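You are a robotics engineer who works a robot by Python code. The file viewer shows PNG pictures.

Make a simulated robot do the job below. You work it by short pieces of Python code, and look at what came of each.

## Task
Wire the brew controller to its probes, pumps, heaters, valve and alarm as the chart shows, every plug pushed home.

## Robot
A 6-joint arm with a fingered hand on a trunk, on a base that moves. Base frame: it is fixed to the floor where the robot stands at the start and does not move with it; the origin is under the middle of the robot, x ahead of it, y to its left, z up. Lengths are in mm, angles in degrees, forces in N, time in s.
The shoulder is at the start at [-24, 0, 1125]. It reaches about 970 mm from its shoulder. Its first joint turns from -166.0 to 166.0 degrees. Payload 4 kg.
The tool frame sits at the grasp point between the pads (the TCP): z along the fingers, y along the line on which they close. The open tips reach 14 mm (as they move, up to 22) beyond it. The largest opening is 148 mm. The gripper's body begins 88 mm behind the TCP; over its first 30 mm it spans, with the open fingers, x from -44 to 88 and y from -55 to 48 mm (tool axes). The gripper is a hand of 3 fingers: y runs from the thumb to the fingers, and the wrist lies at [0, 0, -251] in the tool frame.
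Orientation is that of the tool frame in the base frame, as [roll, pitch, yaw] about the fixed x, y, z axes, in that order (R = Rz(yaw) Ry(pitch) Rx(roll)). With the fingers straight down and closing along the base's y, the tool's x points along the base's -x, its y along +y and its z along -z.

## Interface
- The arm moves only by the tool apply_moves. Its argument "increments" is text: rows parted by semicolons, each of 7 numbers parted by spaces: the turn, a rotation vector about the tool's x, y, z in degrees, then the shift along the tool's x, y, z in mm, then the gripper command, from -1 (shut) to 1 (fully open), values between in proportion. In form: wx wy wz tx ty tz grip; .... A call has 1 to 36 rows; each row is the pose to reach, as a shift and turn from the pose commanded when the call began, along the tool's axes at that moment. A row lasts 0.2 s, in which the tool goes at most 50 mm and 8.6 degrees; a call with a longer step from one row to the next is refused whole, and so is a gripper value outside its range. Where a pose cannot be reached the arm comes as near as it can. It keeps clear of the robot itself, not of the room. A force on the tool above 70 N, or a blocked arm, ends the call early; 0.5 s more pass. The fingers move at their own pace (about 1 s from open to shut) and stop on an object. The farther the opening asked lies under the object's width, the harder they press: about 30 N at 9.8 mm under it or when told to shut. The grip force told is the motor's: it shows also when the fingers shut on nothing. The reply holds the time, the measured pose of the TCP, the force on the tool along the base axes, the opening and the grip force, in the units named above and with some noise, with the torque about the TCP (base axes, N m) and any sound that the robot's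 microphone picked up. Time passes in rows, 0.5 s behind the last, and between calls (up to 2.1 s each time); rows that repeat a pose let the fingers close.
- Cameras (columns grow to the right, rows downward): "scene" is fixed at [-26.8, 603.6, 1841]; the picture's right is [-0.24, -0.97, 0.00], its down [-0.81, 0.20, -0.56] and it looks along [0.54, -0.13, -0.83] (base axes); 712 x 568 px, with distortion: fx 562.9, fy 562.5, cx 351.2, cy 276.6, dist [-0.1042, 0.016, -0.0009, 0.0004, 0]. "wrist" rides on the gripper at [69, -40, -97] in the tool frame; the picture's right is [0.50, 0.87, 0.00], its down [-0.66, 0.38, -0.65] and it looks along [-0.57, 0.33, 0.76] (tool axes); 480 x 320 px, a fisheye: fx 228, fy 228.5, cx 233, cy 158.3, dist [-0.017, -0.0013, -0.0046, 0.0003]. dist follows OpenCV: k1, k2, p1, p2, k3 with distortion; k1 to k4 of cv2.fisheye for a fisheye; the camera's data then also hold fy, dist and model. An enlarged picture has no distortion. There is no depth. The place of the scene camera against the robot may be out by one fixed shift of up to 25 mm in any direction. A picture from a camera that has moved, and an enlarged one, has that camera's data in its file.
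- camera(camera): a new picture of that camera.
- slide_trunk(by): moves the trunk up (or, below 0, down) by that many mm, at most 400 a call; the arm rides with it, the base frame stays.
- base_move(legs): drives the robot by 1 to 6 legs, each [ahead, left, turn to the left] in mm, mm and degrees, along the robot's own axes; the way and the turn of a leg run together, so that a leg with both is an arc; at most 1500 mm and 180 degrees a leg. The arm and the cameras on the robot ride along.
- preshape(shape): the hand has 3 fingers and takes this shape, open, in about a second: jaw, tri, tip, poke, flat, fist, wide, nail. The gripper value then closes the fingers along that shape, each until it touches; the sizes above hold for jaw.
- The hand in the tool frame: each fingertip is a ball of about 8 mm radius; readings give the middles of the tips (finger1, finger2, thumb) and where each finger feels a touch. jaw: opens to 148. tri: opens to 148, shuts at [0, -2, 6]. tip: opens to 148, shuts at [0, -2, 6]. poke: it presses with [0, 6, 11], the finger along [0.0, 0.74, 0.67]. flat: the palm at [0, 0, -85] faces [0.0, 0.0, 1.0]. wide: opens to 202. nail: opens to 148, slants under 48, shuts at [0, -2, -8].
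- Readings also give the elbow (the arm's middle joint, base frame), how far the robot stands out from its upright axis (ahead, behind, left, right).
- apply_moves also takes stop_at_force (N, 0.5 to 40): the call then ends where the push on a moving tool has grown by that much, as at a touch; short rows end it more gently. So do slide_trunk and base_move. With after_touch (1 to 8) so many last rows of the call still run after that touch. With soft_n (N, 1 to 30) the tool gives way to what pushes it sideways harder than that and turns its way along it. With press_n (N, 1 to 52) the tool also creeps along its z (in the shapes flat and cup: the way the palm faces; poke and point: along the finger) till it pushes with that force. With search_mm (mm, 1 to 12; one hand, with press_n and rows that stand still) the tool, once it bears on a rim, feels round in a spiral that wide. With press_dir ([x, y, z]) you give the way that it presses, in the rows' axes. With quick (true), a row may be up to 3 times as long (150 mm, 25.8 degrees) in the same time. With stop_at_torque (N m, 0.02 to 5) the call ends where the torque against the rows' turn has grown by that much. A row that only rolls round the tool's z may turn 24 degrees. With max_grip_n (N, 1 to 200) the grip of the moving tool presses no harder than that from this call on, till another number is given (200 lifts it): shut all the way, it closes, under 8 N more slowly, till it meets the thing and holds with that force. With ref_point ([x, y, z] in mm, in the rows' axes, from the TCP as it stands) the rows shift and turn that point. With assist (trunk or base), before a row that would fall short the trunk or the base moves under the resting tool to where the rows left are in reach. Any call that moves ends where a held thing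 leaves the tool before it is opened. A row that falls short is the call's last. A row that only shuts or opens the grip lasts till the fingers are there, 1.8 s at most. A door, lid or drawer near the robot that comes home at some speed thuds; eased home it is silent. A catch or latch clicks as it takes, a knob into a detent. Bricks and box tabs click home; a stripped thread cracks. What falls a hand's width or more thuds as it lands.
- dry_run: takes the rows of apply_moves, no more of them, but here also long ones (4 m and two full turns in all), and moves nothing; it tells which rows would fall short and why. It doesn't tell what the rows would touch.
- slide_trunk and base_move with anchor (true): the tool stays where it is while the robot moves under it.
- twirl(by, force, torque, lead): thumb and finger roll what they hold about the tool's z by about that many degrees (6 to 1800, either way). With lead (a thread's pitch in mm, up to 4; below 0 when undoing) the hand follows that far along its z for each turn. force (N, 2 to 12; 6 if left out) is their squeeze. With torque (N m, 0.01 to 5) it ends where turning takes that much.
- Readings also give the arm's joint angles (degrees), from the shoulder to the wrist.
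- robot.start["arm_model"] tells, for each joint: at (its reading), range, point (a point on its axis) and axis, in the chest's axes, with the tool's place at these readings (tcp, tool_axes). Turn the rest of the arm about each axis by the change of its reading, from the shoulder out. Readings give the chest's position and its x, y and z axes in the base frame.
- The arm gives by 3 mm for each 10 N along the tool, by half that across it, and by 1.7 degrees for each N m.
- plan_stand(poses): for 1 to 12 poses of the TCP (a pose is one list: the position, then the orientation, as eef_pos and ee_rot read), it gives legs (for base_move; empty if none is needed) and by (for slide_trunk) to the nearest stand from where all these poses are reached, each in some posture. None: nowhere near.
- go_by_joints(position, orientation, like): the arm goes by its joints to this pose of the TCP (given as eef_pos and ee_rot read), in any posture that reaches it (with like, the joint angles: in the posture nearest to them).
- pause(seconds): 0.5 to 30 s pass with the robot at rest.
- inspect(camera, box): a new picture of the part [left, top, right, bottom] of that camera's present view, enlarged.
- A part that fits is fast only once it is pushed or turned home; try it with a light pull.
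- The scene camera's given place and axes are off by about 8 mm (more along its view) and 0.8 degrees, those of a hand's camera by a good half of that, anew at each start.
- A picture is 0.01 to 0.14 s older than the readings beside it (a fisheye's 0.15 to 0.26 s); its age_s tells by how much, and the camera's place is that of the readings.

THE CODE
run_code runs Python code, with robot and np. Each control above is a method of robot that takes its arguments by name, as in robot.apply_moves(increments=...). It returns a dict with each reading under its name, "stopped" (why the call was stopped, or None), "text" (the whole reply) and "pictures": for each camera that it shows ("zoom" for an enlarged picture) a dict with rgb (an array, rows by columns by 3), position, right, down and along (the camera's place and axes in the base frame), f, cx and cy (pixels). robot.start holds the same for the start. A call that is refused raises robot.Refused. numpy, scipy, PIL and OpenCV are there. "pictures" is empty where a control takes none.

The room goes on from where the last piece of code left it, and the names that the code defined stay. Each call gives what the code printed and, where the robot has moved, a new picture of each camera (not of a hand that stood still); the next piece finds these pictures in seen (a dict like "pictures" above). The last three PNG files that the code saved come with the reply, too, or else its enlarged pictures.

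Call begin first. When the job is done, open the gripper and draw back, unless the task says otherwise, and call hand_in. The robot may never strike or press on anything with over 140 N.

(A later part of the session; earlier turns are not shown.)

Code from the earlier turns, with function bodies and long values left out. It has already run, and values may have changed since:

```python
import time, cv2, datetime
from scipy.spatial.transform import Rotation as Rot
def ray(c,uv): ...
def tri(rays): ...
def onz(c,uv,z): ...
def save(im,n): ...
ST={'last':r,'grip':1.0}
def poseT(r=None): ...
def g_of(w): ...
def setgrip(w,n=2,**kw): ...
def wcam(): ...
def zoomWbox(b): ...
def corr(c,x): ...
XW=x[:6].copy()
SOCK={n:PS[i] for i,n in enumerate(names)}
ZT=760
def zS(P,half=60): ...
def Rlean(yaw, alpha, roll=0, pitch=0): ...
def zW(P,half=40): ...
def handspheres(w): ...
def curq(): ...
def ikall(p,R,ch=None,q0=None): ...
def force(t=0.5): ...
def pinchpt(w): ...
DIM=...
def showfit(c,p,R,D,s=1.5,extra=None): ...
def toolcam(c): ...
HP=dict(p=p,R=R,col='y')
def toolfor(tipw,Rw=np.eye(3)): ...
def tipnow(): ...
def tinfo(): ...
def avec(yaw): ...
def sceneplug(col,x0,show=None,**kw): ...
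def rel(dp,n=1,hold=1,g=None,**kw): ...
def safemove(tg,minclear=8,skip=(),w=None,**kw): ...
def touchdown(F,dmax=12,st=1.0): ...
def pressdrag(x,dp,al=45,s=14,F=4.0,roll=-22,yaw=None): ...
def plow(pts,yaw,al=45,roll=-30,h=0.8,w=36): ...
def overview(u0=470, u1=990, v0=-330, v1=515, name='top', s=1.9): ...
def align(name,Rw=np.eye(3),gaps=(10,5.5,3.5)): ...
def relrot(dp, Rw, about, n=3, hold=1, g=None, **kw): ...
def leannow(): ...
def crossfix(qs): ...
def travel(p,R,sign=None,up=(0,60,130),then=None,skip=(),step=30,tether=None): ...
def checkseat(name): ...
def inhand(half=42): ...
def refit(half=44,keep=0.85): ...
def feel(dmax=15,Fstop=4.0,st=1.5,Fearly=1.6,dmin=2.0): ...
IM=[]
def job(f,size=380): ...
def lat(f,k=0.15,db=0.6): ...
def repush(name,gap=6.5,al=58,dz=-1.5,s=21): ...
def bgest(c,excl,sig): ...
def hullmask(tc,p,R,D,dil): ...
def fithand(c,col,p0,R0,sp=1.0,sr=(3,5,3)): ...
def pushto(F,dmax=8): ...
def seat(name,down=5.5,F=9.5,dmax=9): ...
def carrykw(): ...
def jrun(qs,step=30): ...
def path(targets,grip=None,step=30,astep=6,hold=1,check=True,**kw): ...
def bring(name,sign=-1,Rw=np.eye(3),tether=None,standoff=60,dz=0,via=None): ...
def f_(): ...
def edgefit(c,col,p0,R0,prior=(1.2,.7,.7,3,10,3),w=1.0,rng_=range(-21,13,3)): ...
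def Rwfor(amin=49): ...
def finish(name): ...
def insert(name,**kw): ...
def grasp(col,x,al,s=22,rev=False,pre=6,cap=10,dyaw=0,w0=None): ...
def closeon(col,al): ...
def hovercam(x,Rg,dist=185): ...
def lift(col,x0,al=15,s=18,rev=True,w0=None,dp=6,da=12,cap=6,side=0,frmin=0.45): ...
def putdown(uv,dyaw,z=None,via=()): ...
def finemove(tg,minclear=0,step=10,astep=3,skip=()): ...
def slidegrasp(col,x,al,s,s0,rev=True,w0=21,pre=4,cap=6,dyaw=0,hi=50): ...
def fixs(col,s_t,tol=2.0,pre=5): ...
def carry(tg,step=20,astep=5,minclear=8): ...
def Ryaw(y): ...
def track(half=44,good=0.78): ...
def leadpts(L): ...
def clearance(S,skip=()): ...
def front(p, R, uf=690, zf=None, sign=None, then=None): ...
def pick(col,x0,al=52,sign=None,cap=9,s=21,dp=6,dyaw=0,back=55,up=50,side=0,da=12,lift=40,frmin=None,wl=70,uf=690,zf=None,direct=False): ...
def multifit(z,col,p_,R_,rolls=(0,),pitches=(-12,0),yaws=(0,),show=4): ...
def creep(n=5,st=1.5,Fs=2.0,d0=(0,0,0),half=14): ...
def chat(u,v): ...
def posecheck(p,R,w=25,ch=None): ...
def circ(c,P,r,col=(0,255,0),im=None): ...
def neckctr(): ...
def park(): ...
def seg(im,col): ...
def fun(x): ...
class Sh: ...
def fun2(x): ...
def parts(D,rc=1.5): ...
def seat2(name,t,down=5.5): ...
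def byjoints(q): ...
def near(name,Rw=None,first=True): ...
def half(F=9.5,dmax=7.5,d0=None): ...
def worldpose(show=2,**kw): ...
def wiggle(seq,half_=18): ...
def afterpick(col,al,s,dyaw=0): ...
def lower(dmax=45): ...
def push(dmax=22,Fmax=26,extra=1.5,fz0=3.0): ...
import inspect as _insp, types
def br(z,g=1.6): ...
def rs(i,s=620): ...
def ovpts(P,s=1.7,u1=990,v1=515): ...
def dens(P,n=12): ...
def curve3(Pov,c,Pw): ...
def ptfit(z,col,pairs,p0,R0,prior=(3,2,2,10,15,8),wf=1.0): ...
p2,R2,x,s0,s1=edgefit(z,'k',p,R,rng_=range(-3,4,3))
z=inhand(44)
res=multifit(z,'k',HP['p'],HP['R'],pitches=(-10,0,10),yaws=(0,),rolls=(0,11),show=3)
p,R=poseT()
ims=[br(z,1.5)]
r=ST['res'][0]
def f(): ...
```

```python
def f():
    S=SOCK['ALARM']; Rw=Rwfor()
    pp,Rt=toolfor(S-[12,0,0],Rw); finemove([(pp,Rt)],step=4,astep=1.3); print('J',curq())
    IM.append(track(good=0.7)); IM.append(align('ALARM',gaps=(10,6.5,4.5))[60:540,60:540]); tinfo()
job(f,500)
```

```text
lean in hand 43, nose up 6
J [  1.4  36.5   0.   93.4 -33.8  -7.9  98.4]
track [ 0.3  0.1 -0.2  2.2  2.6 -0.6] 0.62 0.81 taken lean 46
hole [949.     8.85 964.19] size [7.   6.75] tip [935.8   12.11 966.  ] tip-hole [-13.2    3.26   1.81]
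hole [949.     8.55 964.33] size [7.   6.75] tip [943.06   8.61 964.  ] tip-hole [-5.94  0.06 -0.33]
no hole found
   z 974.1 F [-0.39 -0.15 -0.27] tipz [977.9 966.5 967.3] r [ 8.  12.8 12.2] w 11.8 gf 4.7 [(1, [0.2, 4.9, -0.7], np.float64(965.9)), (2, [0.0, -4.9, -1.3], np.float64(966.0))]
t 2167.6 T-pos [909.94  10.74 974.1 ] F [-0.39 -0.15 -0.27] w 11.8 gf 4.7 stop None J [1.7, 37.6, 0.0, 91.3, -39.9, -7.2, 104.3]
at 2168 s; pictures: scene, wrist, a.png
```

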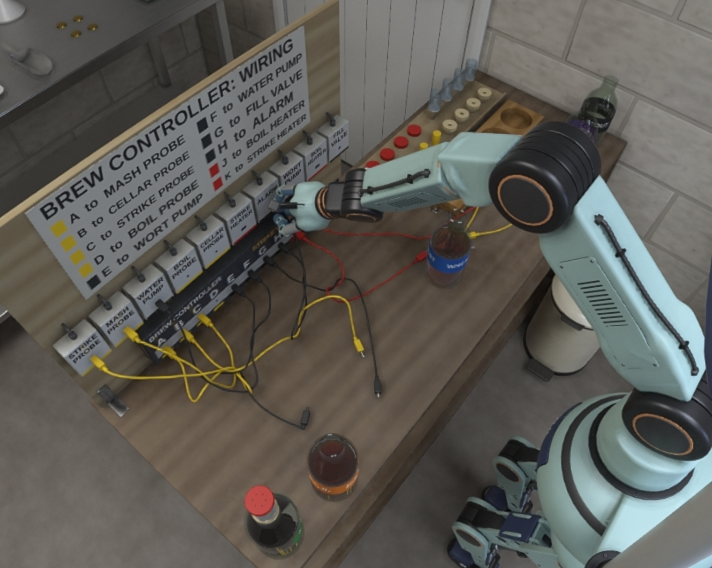

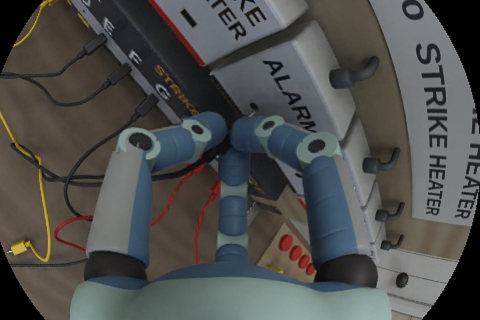

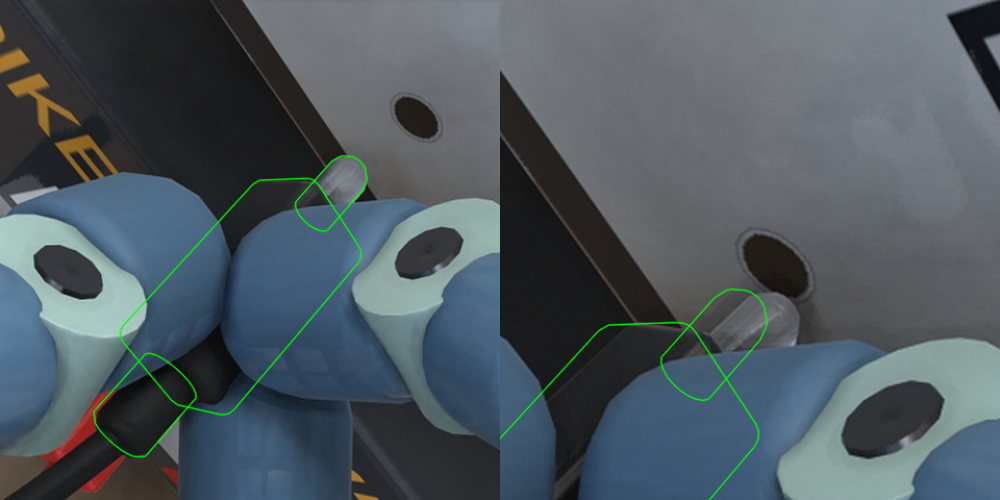

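```python
def f():
    rel([-4,0,0],hold=2); IM.append(track(good=0.7)); print(tipnow()); IM.append(align('ALARM',gaps=(10,6.5,4.5))[60:540,60:540]); tinfo()
    p,R=poseT(); print(Rot.from_matrix(R@HP['R']).as_euler('ZYX',degrees=True))
job(f,500)
```

```text
track [-0.   0.5 -0.   1.6 -7.8  0.7] 0.35 0.84 taken lean 38
[940.66   9.42 967.94]
hole [949.     9.32 963.54] size [7.   6.75] tip [940.66   9.42 967.94] tip-hole [-8.34  0.1   4.4 ]
hole [949.     8.68 964.67] size [7.   6.75] tip [942.9    8.73 964.94] tip-hole [-6.1   0.05  0.27]
hole [949.     8.82 964.06] size [7.   6.75] tip [944.25   8.7  963.34] tip-hole [-4.75 -0.12 -0.72]
   z 969.0 F [-0.31  0.65 -0.5 ] tipz [972.9 961.5 962.4] r [ 7.8 13.6 11.7] w 11.7 gf 7.7 [(0, [4.3, -3.0, -9.0], np.float64(963.9)), (1, [-0.8, 5.9, -0.6], np.float64(960.9)), (2, [0.2, -4.8, -0.3], np.float64(962.0))]
[ -0.35 -10.9    3.96]
t 2178.9 T-pos [910.37   9.66 969.  ] F [-0.31  0.65 -0.5 ] w 11.7 gf 7.7 stop None J [1.8, 38.1, 0.0, 91.5, -37.4, -7.7, 101.7]
at 2179 s; pictures: scene, wrist, a.png
```

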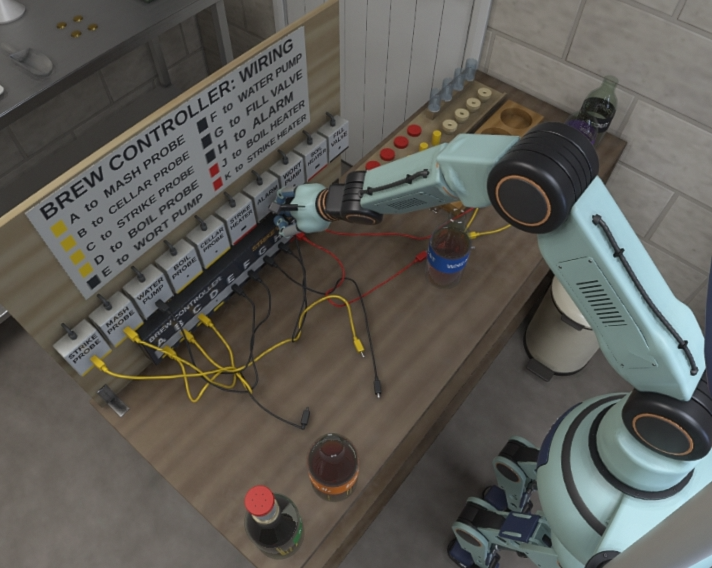

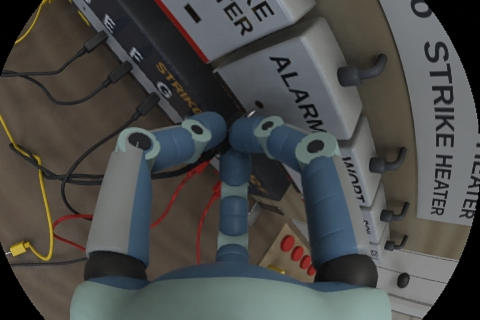

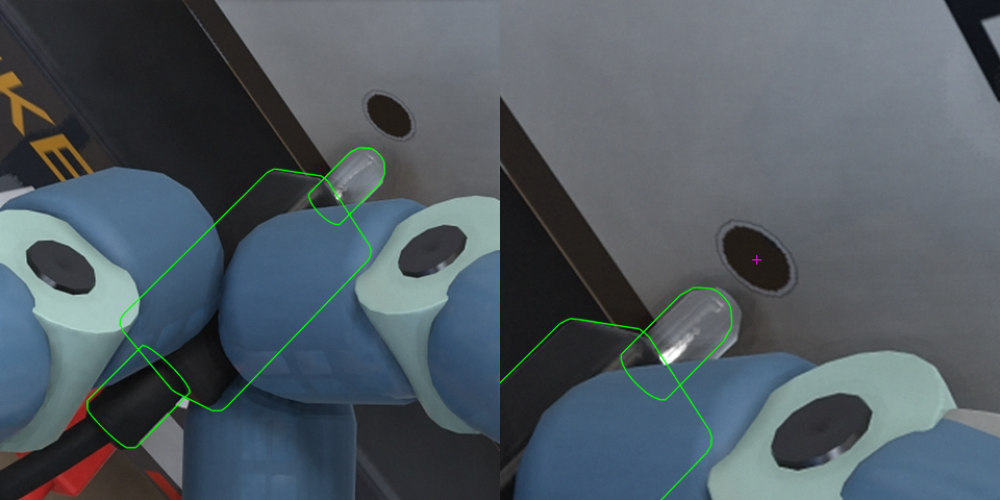

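```python
def f():
    pp,Rt=toolfor(tipnow()+[0,0,0.3],Rot.from_euler('y',4,degrees=True).as_matrix()@poseT()[1]@HP['R']); finemove([(pp,Rt)],step=4,astep=1.3)
    creep(6,st=1.5,Fs=2.0); tinfo()
job(f,360)
```

```text
HALT refused q [   2.   38.    0.   88. -105.   -5.  169.] err 0.2 jump 23 marg 3 clear {'mods': 16, 'modcab': 31}
t 2178.9 T-pos [910.37   9.66 969.  ] F [-0.31  0.65 -0.5 ] w 11.7 gf 7.7 stop None J [1.8, 38.1, 0.0, 91.5, -37.4, -7.7, 101.7]
at 2179 s; pictures: none, as the robot has not moved
```

```python
def f():
    creep(6,st=1.5,Fs=2.0,d0=(0,0.3,0.3)); tinfo()
job(f,360)
```

```text
[946.    9.  963.5] [-0.4 -0.1  0.3]
   [947.1  10.1 964.6] [-0.1  0.1  0.4]
   [948.8   8.8 963.7] [-0.3 -0.  -0.2]
   [951.    9.1 963.9] [-0.9 -0.1  0.1]
   [950.    9.3 964. ] [-1.8  0.1 -0.2]
   [951.3   9.6 964.9] [-3.5 -0.3  0. ]
   z 970.5 F [-3.49 -0.13 -0.6 ] tipz [972.2 963.  965.4] r [ 3.4 11.3 10.6] w 11.1 gf 10.3 [(1, [4.8, 4.1, -6.1], np.float64(956.9)), (2, [2.6, -4.5, -2.3], np.float64(963.1))]
t 2189.0 T-pos [917.38  10.61 970.5 ] F [-3.49 -0.13 -0.6 ] w 11.1 gf 10.3 stop None J [1.7, 39.0, 0.0, 89.3, -43.7, -6.7, 108.1]
at 2189 s; pictures: scene, wrist, a.png
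```

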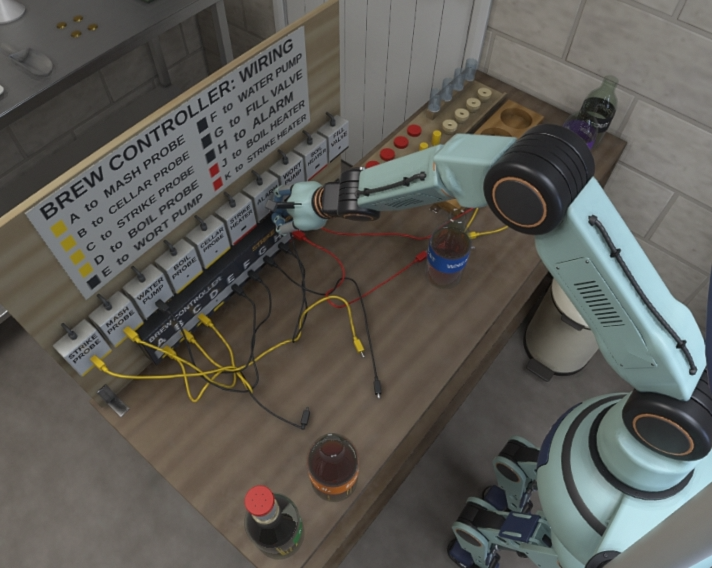

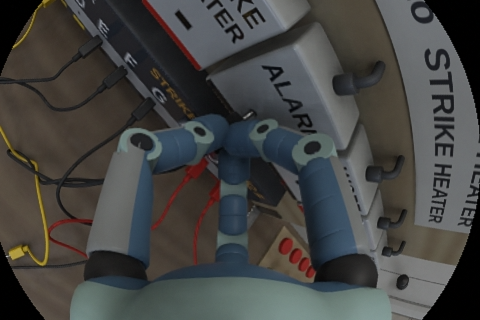

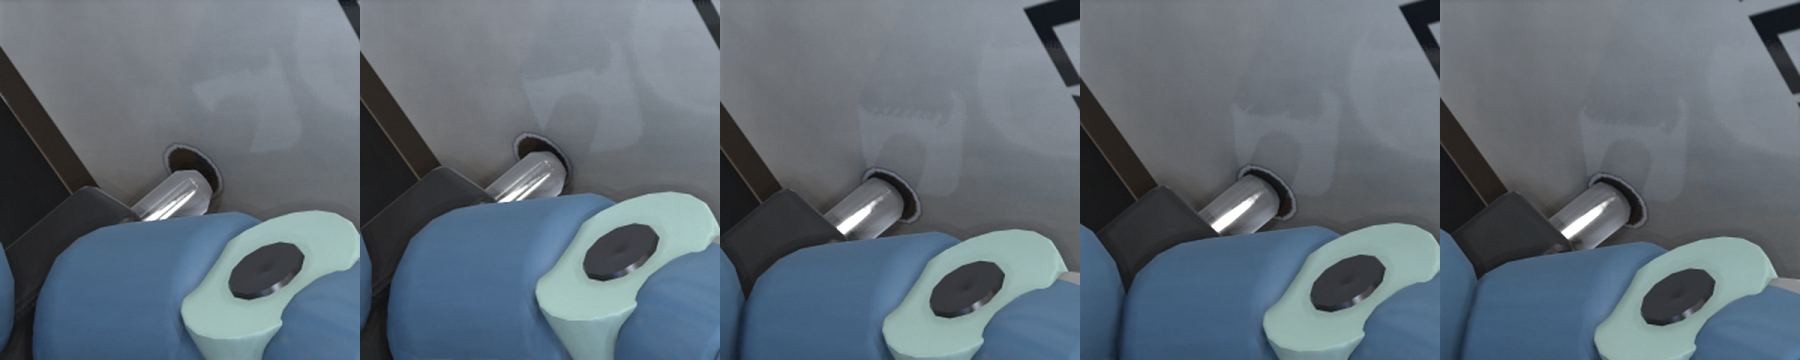

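```python
z=inhand(44); ST['z']=z
res=multifit(z,'k',HP['p'],HP['R'],pitches=(-10,0,10),yaws=(0,),rolls=(0,),show=3); p,R=poseT(); ST['res']=res
ims=[br(z,1.5)]
for r in res[:2]:
    print('  yaw,pitch(+down),roll',Rot.from_matrix(R@r[2]).as_euler('ZYX',degrees=True).round(1),'face',(p+R@r[1]).round(1)); ims.append(showfit(toolcam(z),r[1],r[2],DIM['k'],s=1))
save(np.hstack(ims),'a'); save(br(zS(SOCK['ALARM']-[20,0,0],16),1.5),'b')
```

```text
(0, -10, 0) [-1.4  0.5  0.1  1.3  7.2 -0. ] 0.694 lean 35 [[-16.9, 1.3, 12.9], [-21.2, -9.2, 5.4], [-22.3, 10.7, 6.3]]
(0, 0, 0) [-0.5  0.3 -0.3  4.7  0.  -1.7] 0.684 lean 38 [[-18.6, 2.2, 13.1], [-22.1, -8.8, 6.0], [-24.0, 11.0, 5.7]]
(0, 10, 0) [ 0.8  0.6 -1.3 -0.1 -2.7 -1.9] 0.675 lean 45 [[-21.2, 0.9, 14.4], [-23.7, -9.4, 6.0], [-25.8, 10.3, 7.2]]
  yaw,pitch(+down),roll [ -0.6 -13.8   5.3] face [940.1  10.2 963.6]
  yaw,pitch(+down),roll [ -2.2 -10.7   8.9] face [941.3   9.6 962.6]
at 2189 s; pictures: a.png, b.png
```

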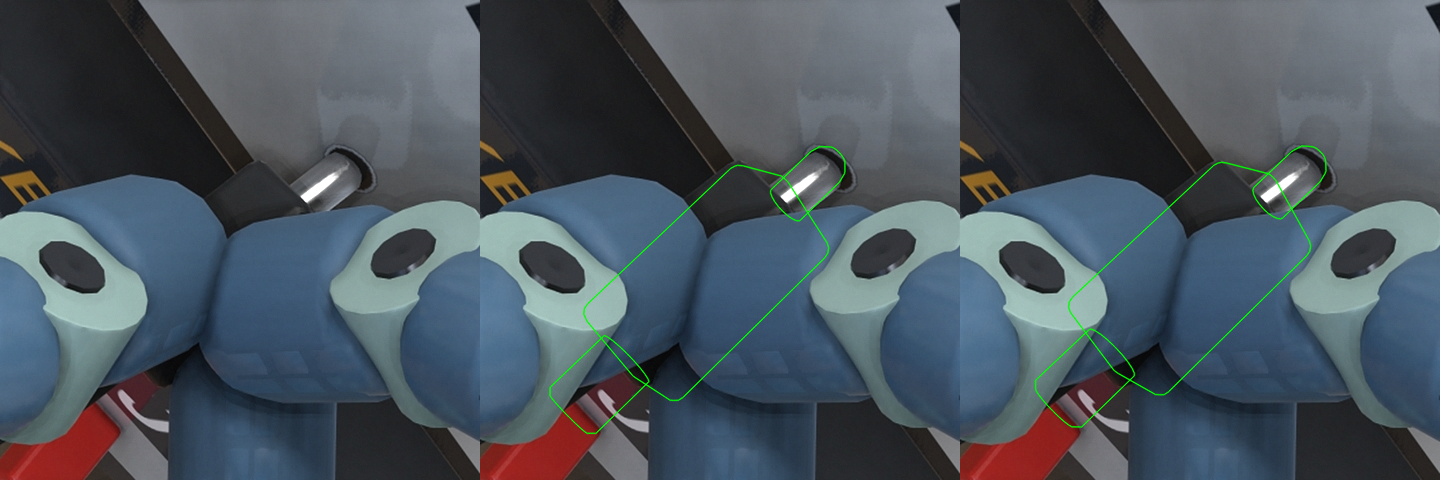

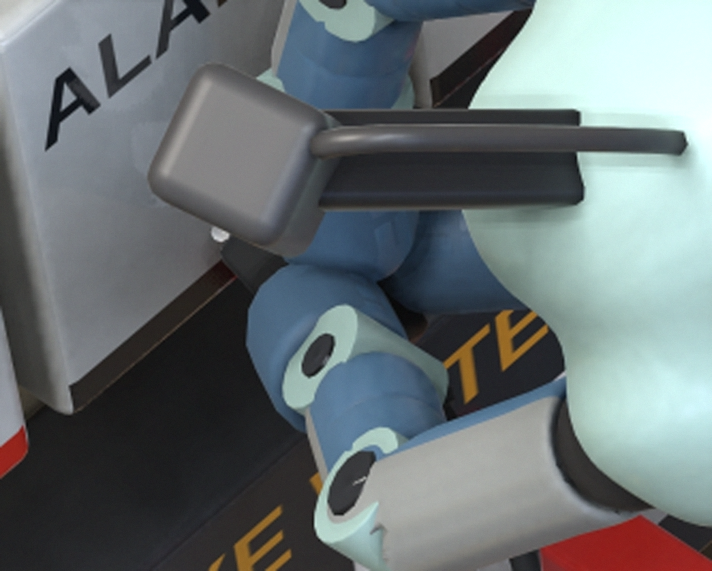

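```python
def f():
    p,R=poseT()
    r=path([(p+np.array(d),R) for d in ((1.5,0,2.5),(2,0,5),(3.2,0,7),(5,0,7.5))],step=30,hold=2); print(r.get('heard')); tinfo()
    IM.append(br(inhand(44),1.5))
job(f,500)
```

```text
None
   z 976.4 F [-5.03 -0.45 -1.39] tipz [978.1 967.5 971.3] r [ 3.4 12.7 10.6] w 11.0 gf 10.7 [(1, [5.6, 4.8, -4.9], np.float64(962.6)), (2, [1.6, -4.8, -3.5], np.float64(967.8))]
t 2190.3 T-pos [921.99  12.39 976.4 ] F [-5.03 -0.45 -1.39] w 11.0 gf 10.7 stop None J [1.7, 38.8, 0.0, 88.1, -53.1, -5.7, 117.7]
at 2190 s; pictures: scene, wrist, a.png
```

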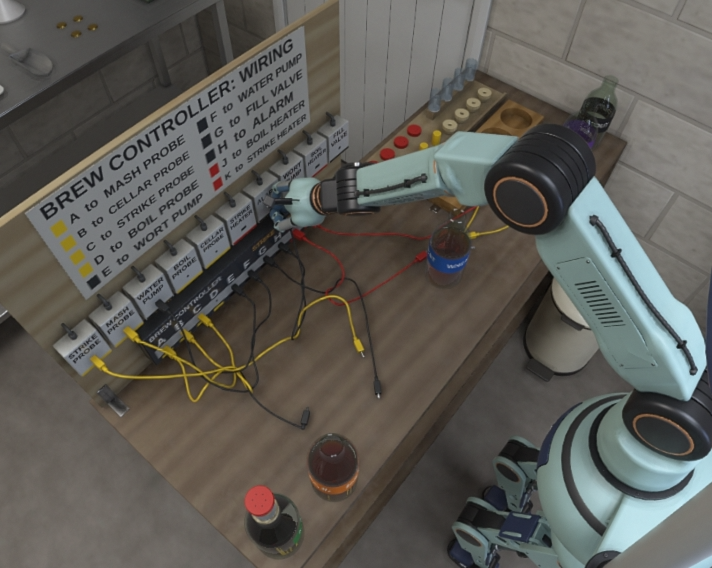

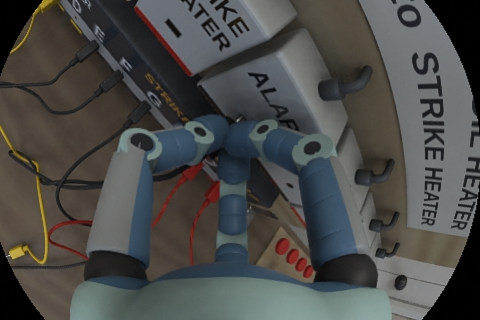

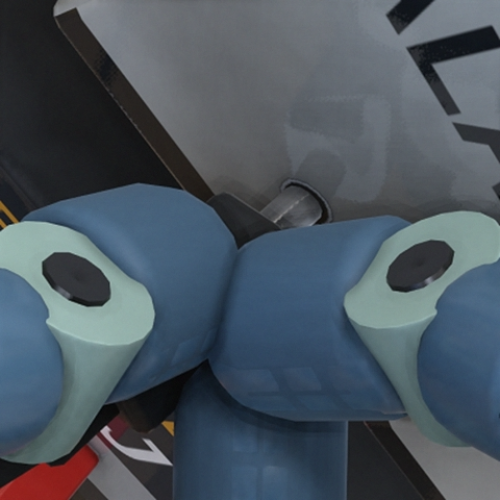

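```python
def f():
    p,R=poseT()
    r=path([(p+np.array(d),R) for d in ((2.5,0,0.3),(4,0,0.3))],step=30,hold=2); print(r.get('heard')); tinfo()
    IM.append(br(inhand(44),1.5)); IM.append(br(zW(SOCK['ALARM']+[-5,-2,-2],16),1.5))
job(f,500)
```

```text
None
   z 978.5 F [-5.74 -0.   -0.59] tipz [980.2 969.6 973.4] r [ 3.4 12.7 10.6] w 11.1 gf 10.4 [(1, [5.3, 4.3, -5.8], np.float64(963.8)), (2, [1.6, -3.8, -3.9], np.float64(969.5))]
t 2191.2 T-pos [926.47   9.86 978.5 ] F [-5.74 -0.   -0.59] w 11.1 gf 10.4 stop None J [1.8, 39.2, 0.0, 87.1, -58.7, -5.4, 123.2]
at 2191 s; pictures: scene, wrist, a.png
```

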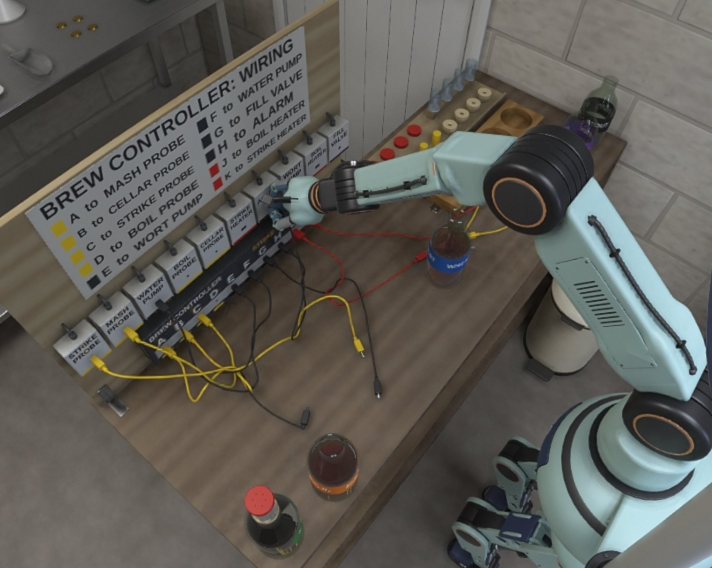

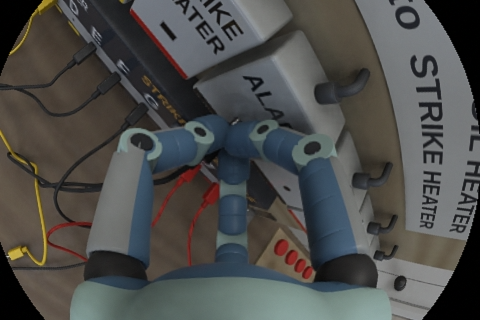

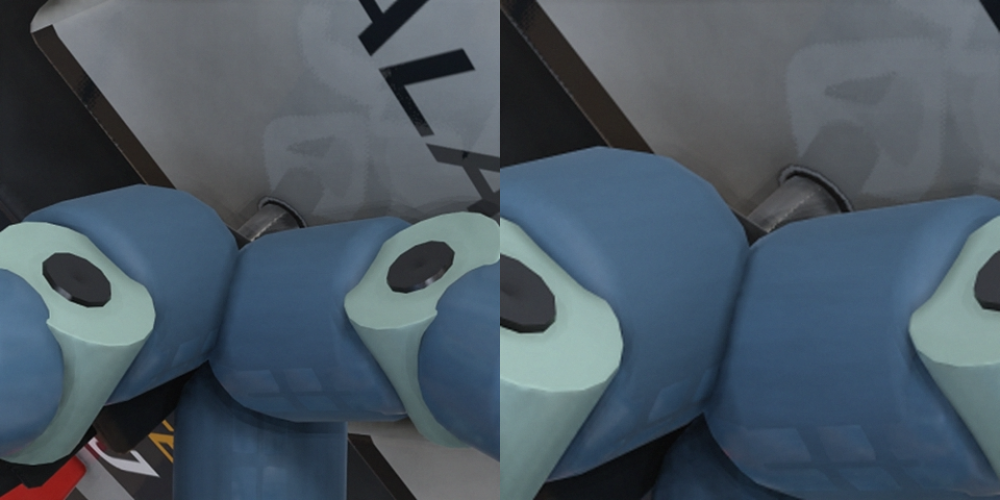

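```python
z=inhand(44); ST['z']=z; zs=zS(SOCK['ALARM']-[14,0,0],12)
p,R=poseT(); ims=[]
tc=toolcam(z)
for depth,pit,ro in ((2.5,-6,25),(4,-6,25),(4,0,25)):
    Rw=Rot.from_euler('ZYX',[0,pit,ro],degrees=True).as_matrix(); tip=np.array([949+depth,8.8,964.2]); face=tip-Rw[:,0]*9.7
    ims.append(showfit(tc,R.T@(face-p),R.T@Rw,DIM['k'],s=1))
save(np.hstack(ims),'a'); save(br(zs,1.7),'b')
```

```text
at 2191 s; pictures: a.png, b.png
```

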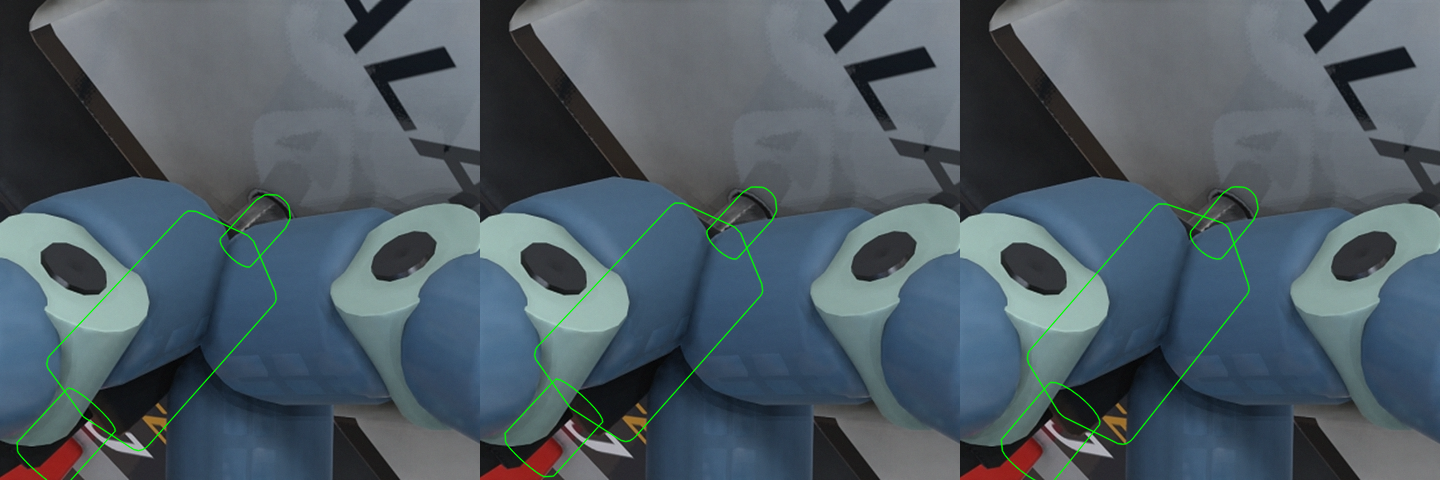

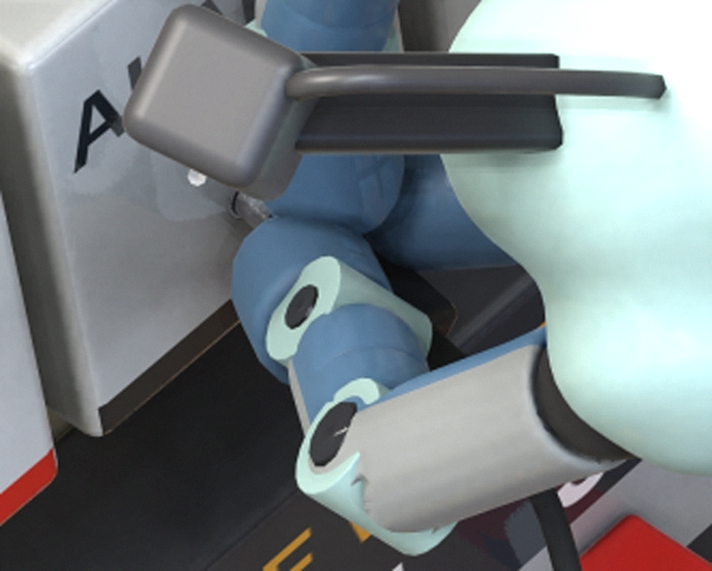

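```python
def f():
    rel([-0.8,0,0],hold=1)
    rel([-1,0,-1],g=g_of(23),hold=1)
    relrot([-6,0,-8],Rot.from_euler('y',-7,degrees=True).as_matrix(),pinchpt(13),n=3)
    tinfo(); print(ST['last'].get('heard')); IM.append(br(inhand(44),1.5))
job(f,500)
```

```text
z 969.6 F [-0.3  0.6  0.6] tipz [985.3 955.9 959.9] r [24.8 19.7 19.6] w 23.9 gf 0.0 []
None
t 2193.9 T-pos [919.46  10.54 969.6 ] F [-0.3  0.6  0.6] w 23.9 gf 0.0 stop None J [1.9, 39.5, 0.0, 93.6, -17.1, -17.3, 80.7]
at 2194 s; pictures: scene, wrist, a.png
```

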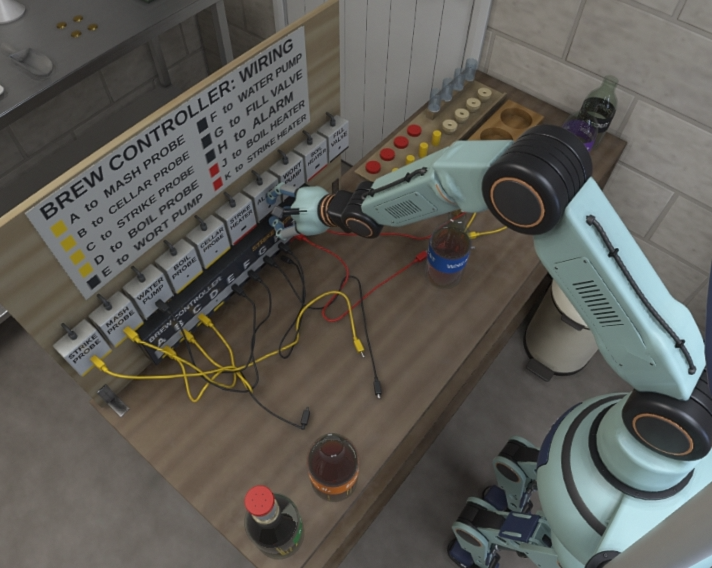

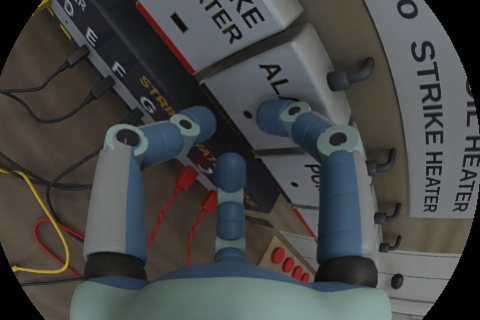

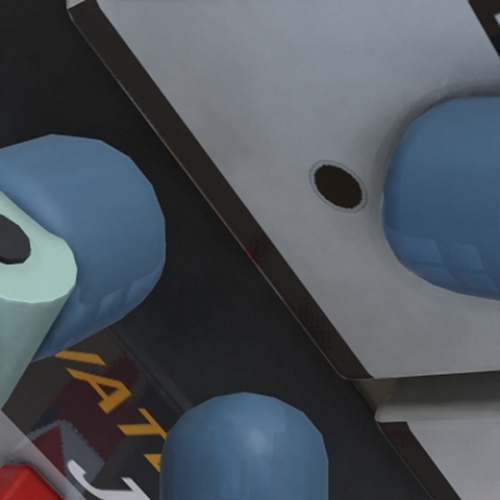

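```python
MISH=['black plug (H lead) fell out of ALARM during regrip, ~20 cm']
def f():
    rel([-40,0,5],n=4); p,R=poseT(); safemove([(np.array([800,0,990.]),R)]); park()
job(f)
overview(560,990,-330,400,'top',2.0)
```

```text
t 2201.5 T-pos [ 637.79 -423.72 1169.7 ] F [-0.44 -0.42  0.8 ] w 23.9 gf 0.0 stop None J [53.9, 11.6, 0.0, 112.6, -71.6, -29.4, 121.1]
at 2201 s; pictures: scene, wrist, top.png
```

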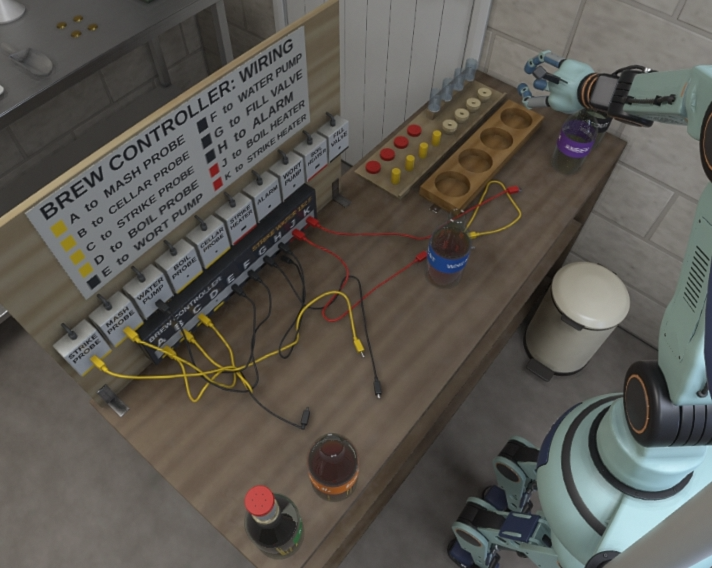

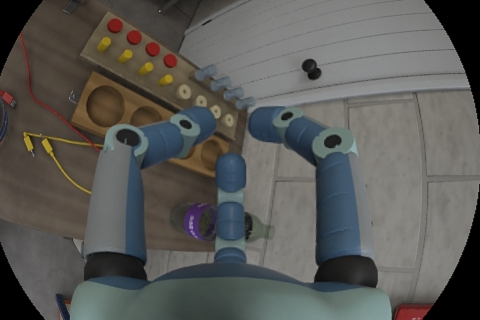

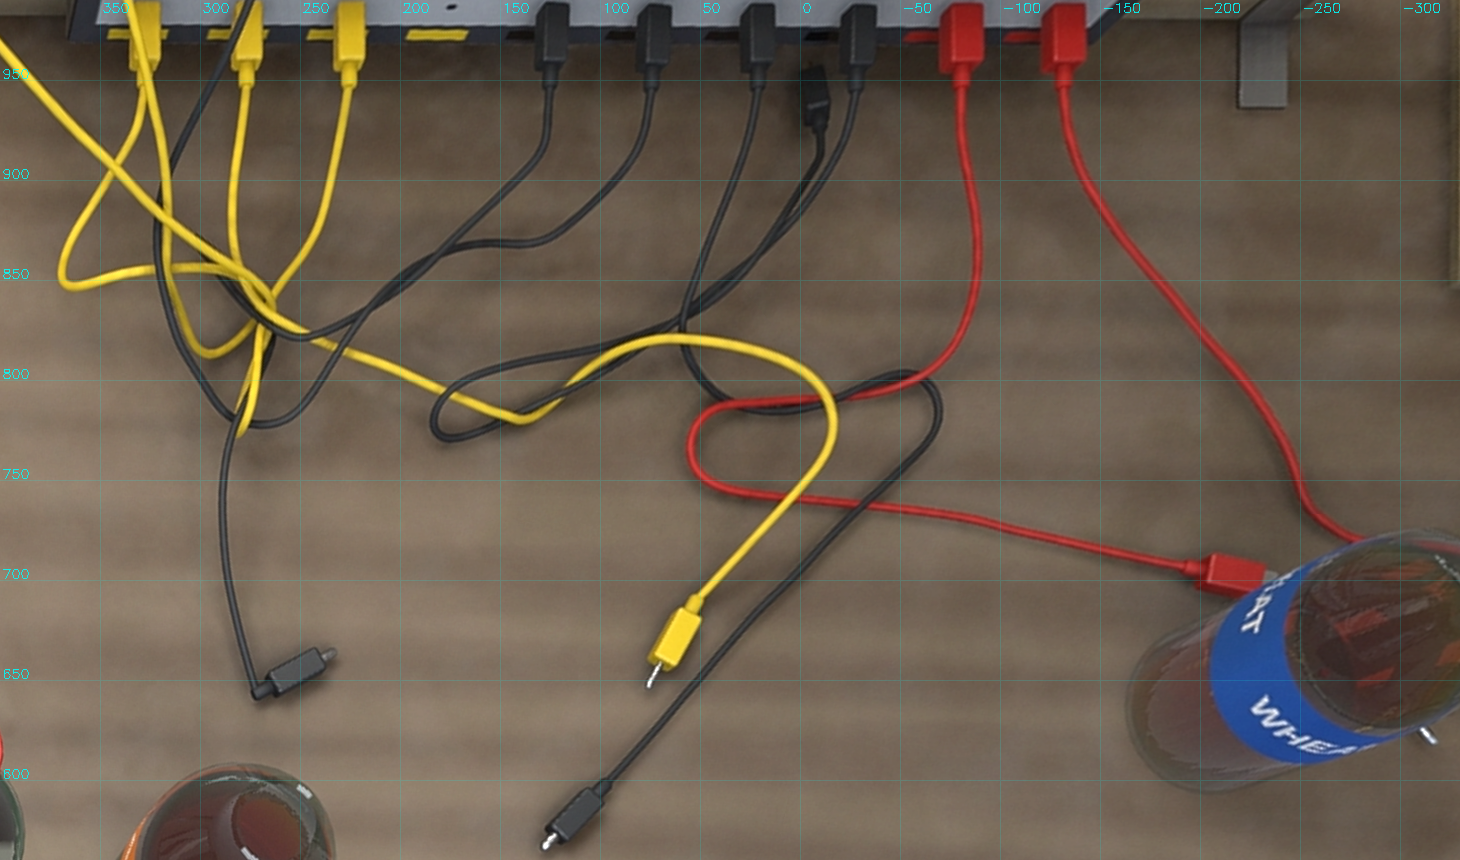

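```python
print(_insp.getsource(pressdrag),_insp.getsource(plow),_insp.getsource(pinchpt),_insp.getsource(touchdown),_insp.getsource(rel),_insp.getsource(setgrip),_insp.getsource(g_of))
a=zS([815,110,770],42); b=zS([870,20,780],50)
save(np.hstack([rs(br(a,1.9),700),rs(br(b,1.9),700)]),'a')
```

```text
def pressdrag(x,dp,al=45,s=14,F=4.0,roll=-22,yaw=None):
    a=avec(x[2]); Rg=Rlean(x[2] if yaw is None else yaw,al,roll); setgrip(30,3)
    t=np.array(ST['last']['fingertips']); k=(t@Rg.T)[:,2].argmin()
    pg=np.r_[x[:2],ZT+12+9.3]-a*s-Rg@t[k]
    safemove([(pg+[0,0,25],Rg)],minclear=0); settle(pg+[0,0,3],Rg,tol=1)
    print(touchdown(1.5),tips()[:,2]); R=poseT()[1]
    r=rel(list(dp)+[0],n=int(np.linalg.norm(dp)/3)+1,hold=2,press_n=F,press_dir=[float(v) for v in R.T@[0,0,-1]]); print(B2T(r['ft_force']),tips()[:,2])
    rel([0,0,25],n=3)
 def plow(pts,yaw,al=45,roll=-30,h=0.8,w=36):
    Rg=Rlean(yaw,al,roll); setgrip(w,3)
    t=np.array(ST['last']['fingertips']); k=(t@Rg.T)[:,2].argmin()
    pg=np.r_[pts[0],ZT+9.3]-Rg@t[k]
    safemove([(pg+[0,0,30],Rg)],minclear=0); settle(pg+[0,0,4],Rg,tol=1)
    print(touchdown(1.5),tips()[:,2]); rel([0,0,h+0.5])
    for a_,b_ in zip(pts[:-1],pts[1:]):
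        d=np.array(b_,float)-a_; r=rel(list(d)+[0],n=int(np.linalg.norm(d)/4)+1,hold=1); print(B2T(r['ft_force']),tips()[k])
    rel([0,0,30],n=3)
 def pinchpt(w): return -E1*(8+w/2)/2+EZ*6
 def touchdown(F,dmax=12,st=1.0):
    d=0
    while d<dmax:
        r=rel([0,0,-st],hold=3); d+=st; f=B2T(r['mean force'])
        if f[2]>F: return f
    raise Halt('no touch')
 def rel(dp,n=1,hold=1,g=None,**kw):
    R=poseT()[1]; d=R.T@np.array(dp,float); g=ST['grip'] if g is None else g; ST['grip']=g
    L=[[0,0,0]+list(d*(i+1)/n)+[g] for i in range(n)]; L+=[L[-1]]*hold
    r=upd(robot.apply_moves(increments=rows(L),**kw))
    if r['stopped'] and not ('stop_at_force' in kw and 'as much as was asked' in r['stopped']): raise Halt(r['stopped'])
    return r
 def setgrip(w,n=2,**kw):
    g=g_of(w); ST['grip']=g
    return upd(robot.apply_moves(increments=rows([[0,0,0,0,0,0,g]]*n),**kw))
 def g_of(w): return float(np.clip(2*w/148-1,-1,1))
at 2201 s; pictures: a.png
```

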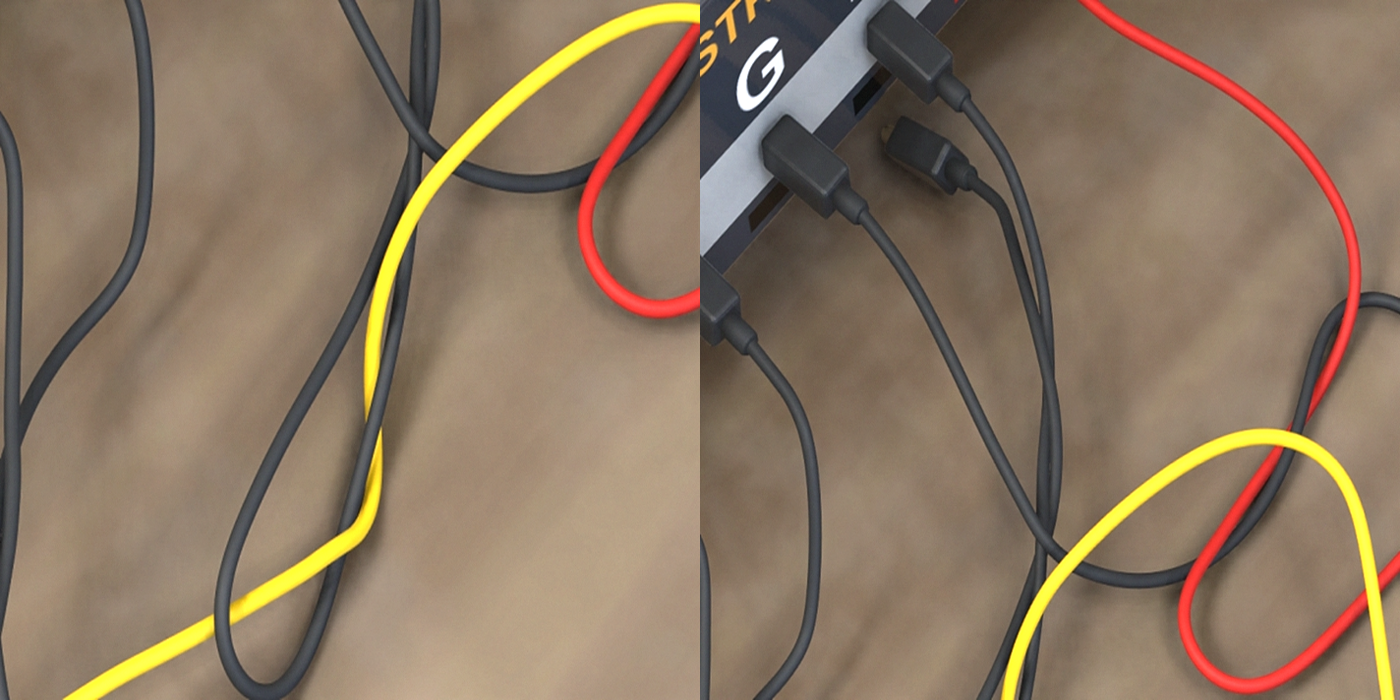

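```python
x=sceneplug('k',[957,-7,5],show='b'); ST['x']=x
for yaw in (5,15,25):
  for al in (52,60):
    for roll in (0,):
        Rg=Rlean(yaw,al,roll); pg=np.r_[x[:2],ZT+9.3]-avec(x[2])*24-Rg@pinchpt(26); H=handspheres(26); S=np.c_[H[:,:3]@Rg.T+pg,H[:,3]]
        print(yaw,al,roll,{k:round(float(v)) for k,v in clearance(S).items() if v<30},[q.round(0) for q in ikall(pg,Rg)])
```

```text
scene fit [966.57 -10.07   0.52] 4.19 0.41 118
5 52 0 {'table': 1, 'board': 17, 'ctrl': -14, 'pH': -6, 'pJ': 18} [array([  4.,  64.,   0.,  76., -19., -21.,  74.]), array([   4.,   64.,    0.,   76.,  161.,   21., -106.])]
5 60 0 {'table': 1, 'board': 21, 'ctrl': -12, 'pH': -5, 'pJ': 17} [array([  4.,  66.,   0.,  79., -14., -33.,  68.])]
15 52 0 {'table': 1, 'board': 18, 'ctrl': -14, 'pH': -6, 'pJ': 15, 'pK': 24} [array([  7.,  65.,   0.,  74., -48., -24.,  92.]), array([  7.,  65.,   0.,  74., 132.,  24., -88.])]
15 60 0 {'table': 1, 'board': 21, 'ctrl': -12, 'pH': -5, 'pJ': 15, 'pK': 29} [array([  8.,  67.,   0.,  76., -36., -35.,  80.]), array([   8.,   67.,    0.,   76.,  144.,   34., -100.])]
25 52 0 {'table': 1, 'board': 19, 'ctrl': -13, 'pH': -8, 'pJ': 11, 'pK': 11} [array([ 10.,  67.,   0.,  69., -71., -29., 107.]), array([ 10.,  67.,   0.,  69., 109.,  29., -73.])]
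25 60 0 {'table': 1, 'board': 22, 'ctrl': -11, 'pH': -5, 'pJ': 11, 'pK': 15} [array([ 11.,  69.,   0.,  71., -57., -38.,  92.]), array([ 11.,  69.,   0.,  71., 123.,  38., -88.])]
at 2201 s; pictures: b.png
```

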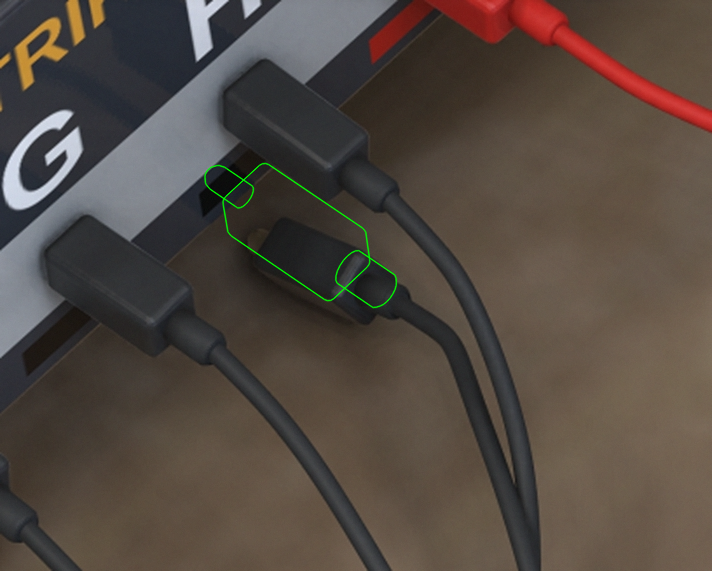

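```python
ST['zs']=zS([945,-5,772],22)
def f():
    Rg=Rlean(12,55); setgrip(40)
    travel(np.array([800,-30,880.]),Rg,sign=-1,then=[(np.array([845,-28,812.]),Rg)]); safemove([(np.array([845,-28,812.]),Rg)],step=15); force()
    ST['z']=zW([940,-3,772],32)
job(f)
save(np.hstack([cv2.resize(br(ST['zs'],2.2),(712,568)),cv2.resize(br(ST['z'],2.2),(568,568))]),'a'); print(ST['zs']['rgb'].shape,ST['z']['rgb'].shape)
```

```text
t 2208.6 T-pos [842.74 -27.52 813.4 ] F [ 0.08  0.06 -0.08] w 40.4 gf 0.0 stop None J [9.3, 53.1, 0.0, 101.8, -28.2, -39.2, 71.5]
(571, 712, 3) (480, 480, 3)
at 2209 s; pictures: scene, wrist, a.png
```

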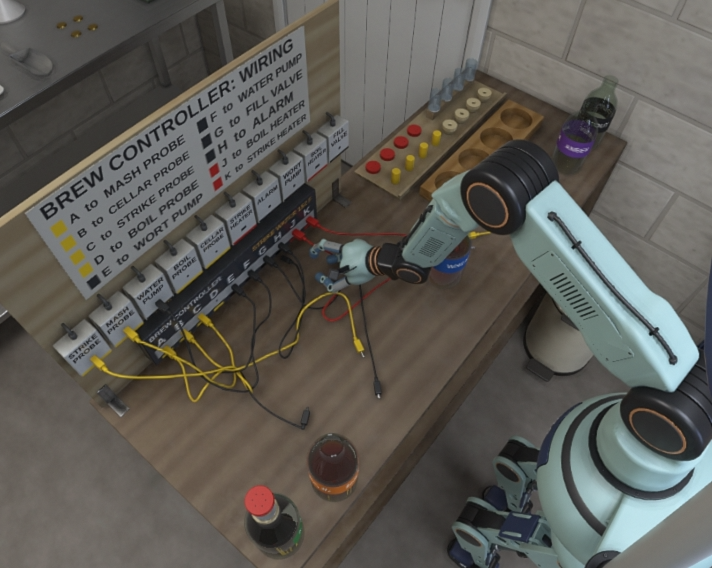

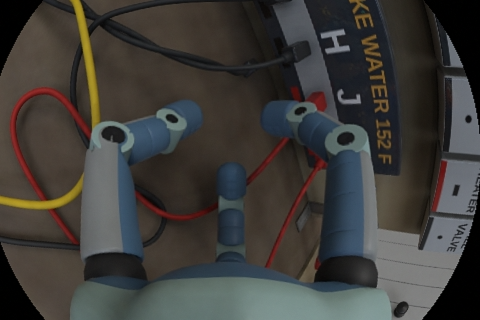

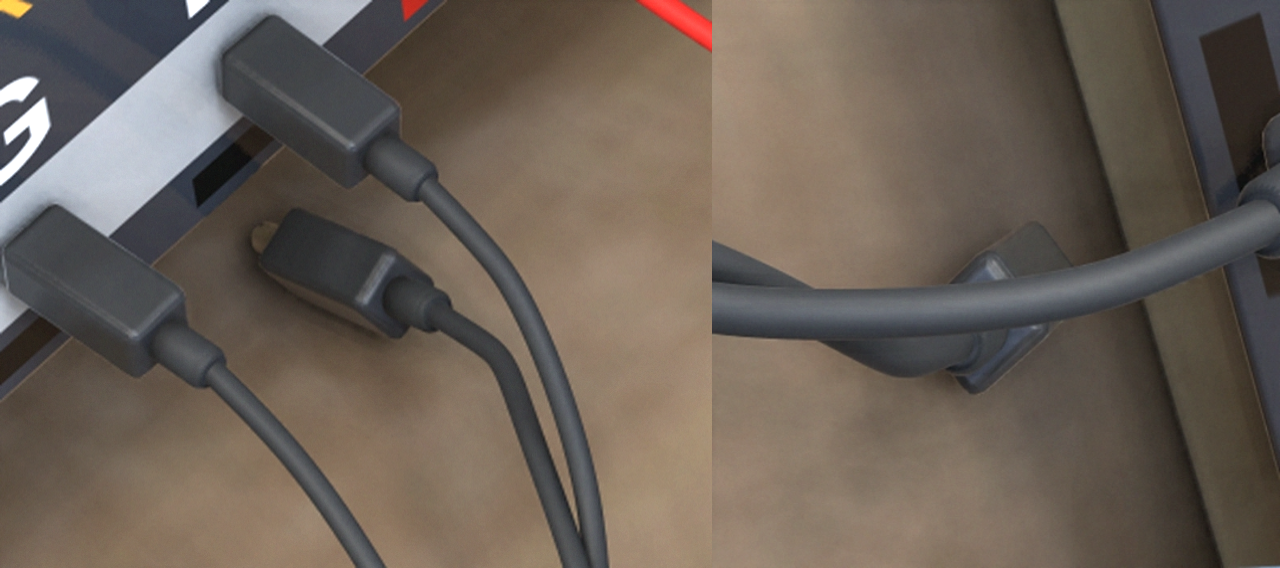

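```python
zs,zw=ST['zs'],ST['z']; k=480/568
tip=onz(zs,np.array([258,236.]),763); print('tip',tip)
for a,b in (((433,312),(228,348)),((392,252),(280,252)),((398,337),(262,392)),((300,210),(320,224))):
    print(tri([ray(zs,np.array(a,float)),ray(zw,np.array(b)*k)]))
c=corr(wcam(),XW)
ov=lambda P:ovpts(P,s=2.0,u1=990,v1=400)
print(curve3(ov([(820,125),(820,160),(800,200),(770,245),(730,290),(690,320),(640,342),(560,357),(490,372)]),c,[(232,71),(220,69),(200,63),(170,55),(140,42),(110,28),(90,15)]).round(1))
print(curve3(ov([(857,85),(845,135),(820,180),(780,230),(730,275),(690,310),(640,345)]),c,[(275,61),(250,65),(220,66),(190,58),(160,47),(130,33),(110,20)]).round(1))
save(br(zoomWbox([60,0,260,130]),2.2),'a')
```

```text
tip [959.66  -4.74 763.  ]
(array([916.83,  -2.05, 782.47]), [0.03, 0.03])
(array([921.42,   2.45, 793.11]), [3.82, 3.82])
(array([926.1 ,  -5.46, 772.98]), [5.63, 5.63])
(array([944.28,   0.67, 782.36]), [4.07, 4.07])
[[890.8   6.  796.3   0.3]
 [880.9  11.2 796.2   0.4]
 [864.3  21.3 798.5   0. ]
 [846.9  34.  797.1   0.2]
 [831.2  47.9 799.3   0.1]
 [819.7  63.1 796.9   0.2]
 [812.6  75.7 796.1   0.2]]
[[904.1   3.3 825.5   0.3]
 [885.6   7.7 817.9   0.5]
 [873.3  14.  805.2   0.8]
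 [856.8  27.3 799.9   1.1]
 [844.6  41.3 794.5   0.4]
 [831.1  56.6 793.3   0.4]
 [821.1  67.1 798.7   0.5]]
at 2209 s; pictures: a.png
```

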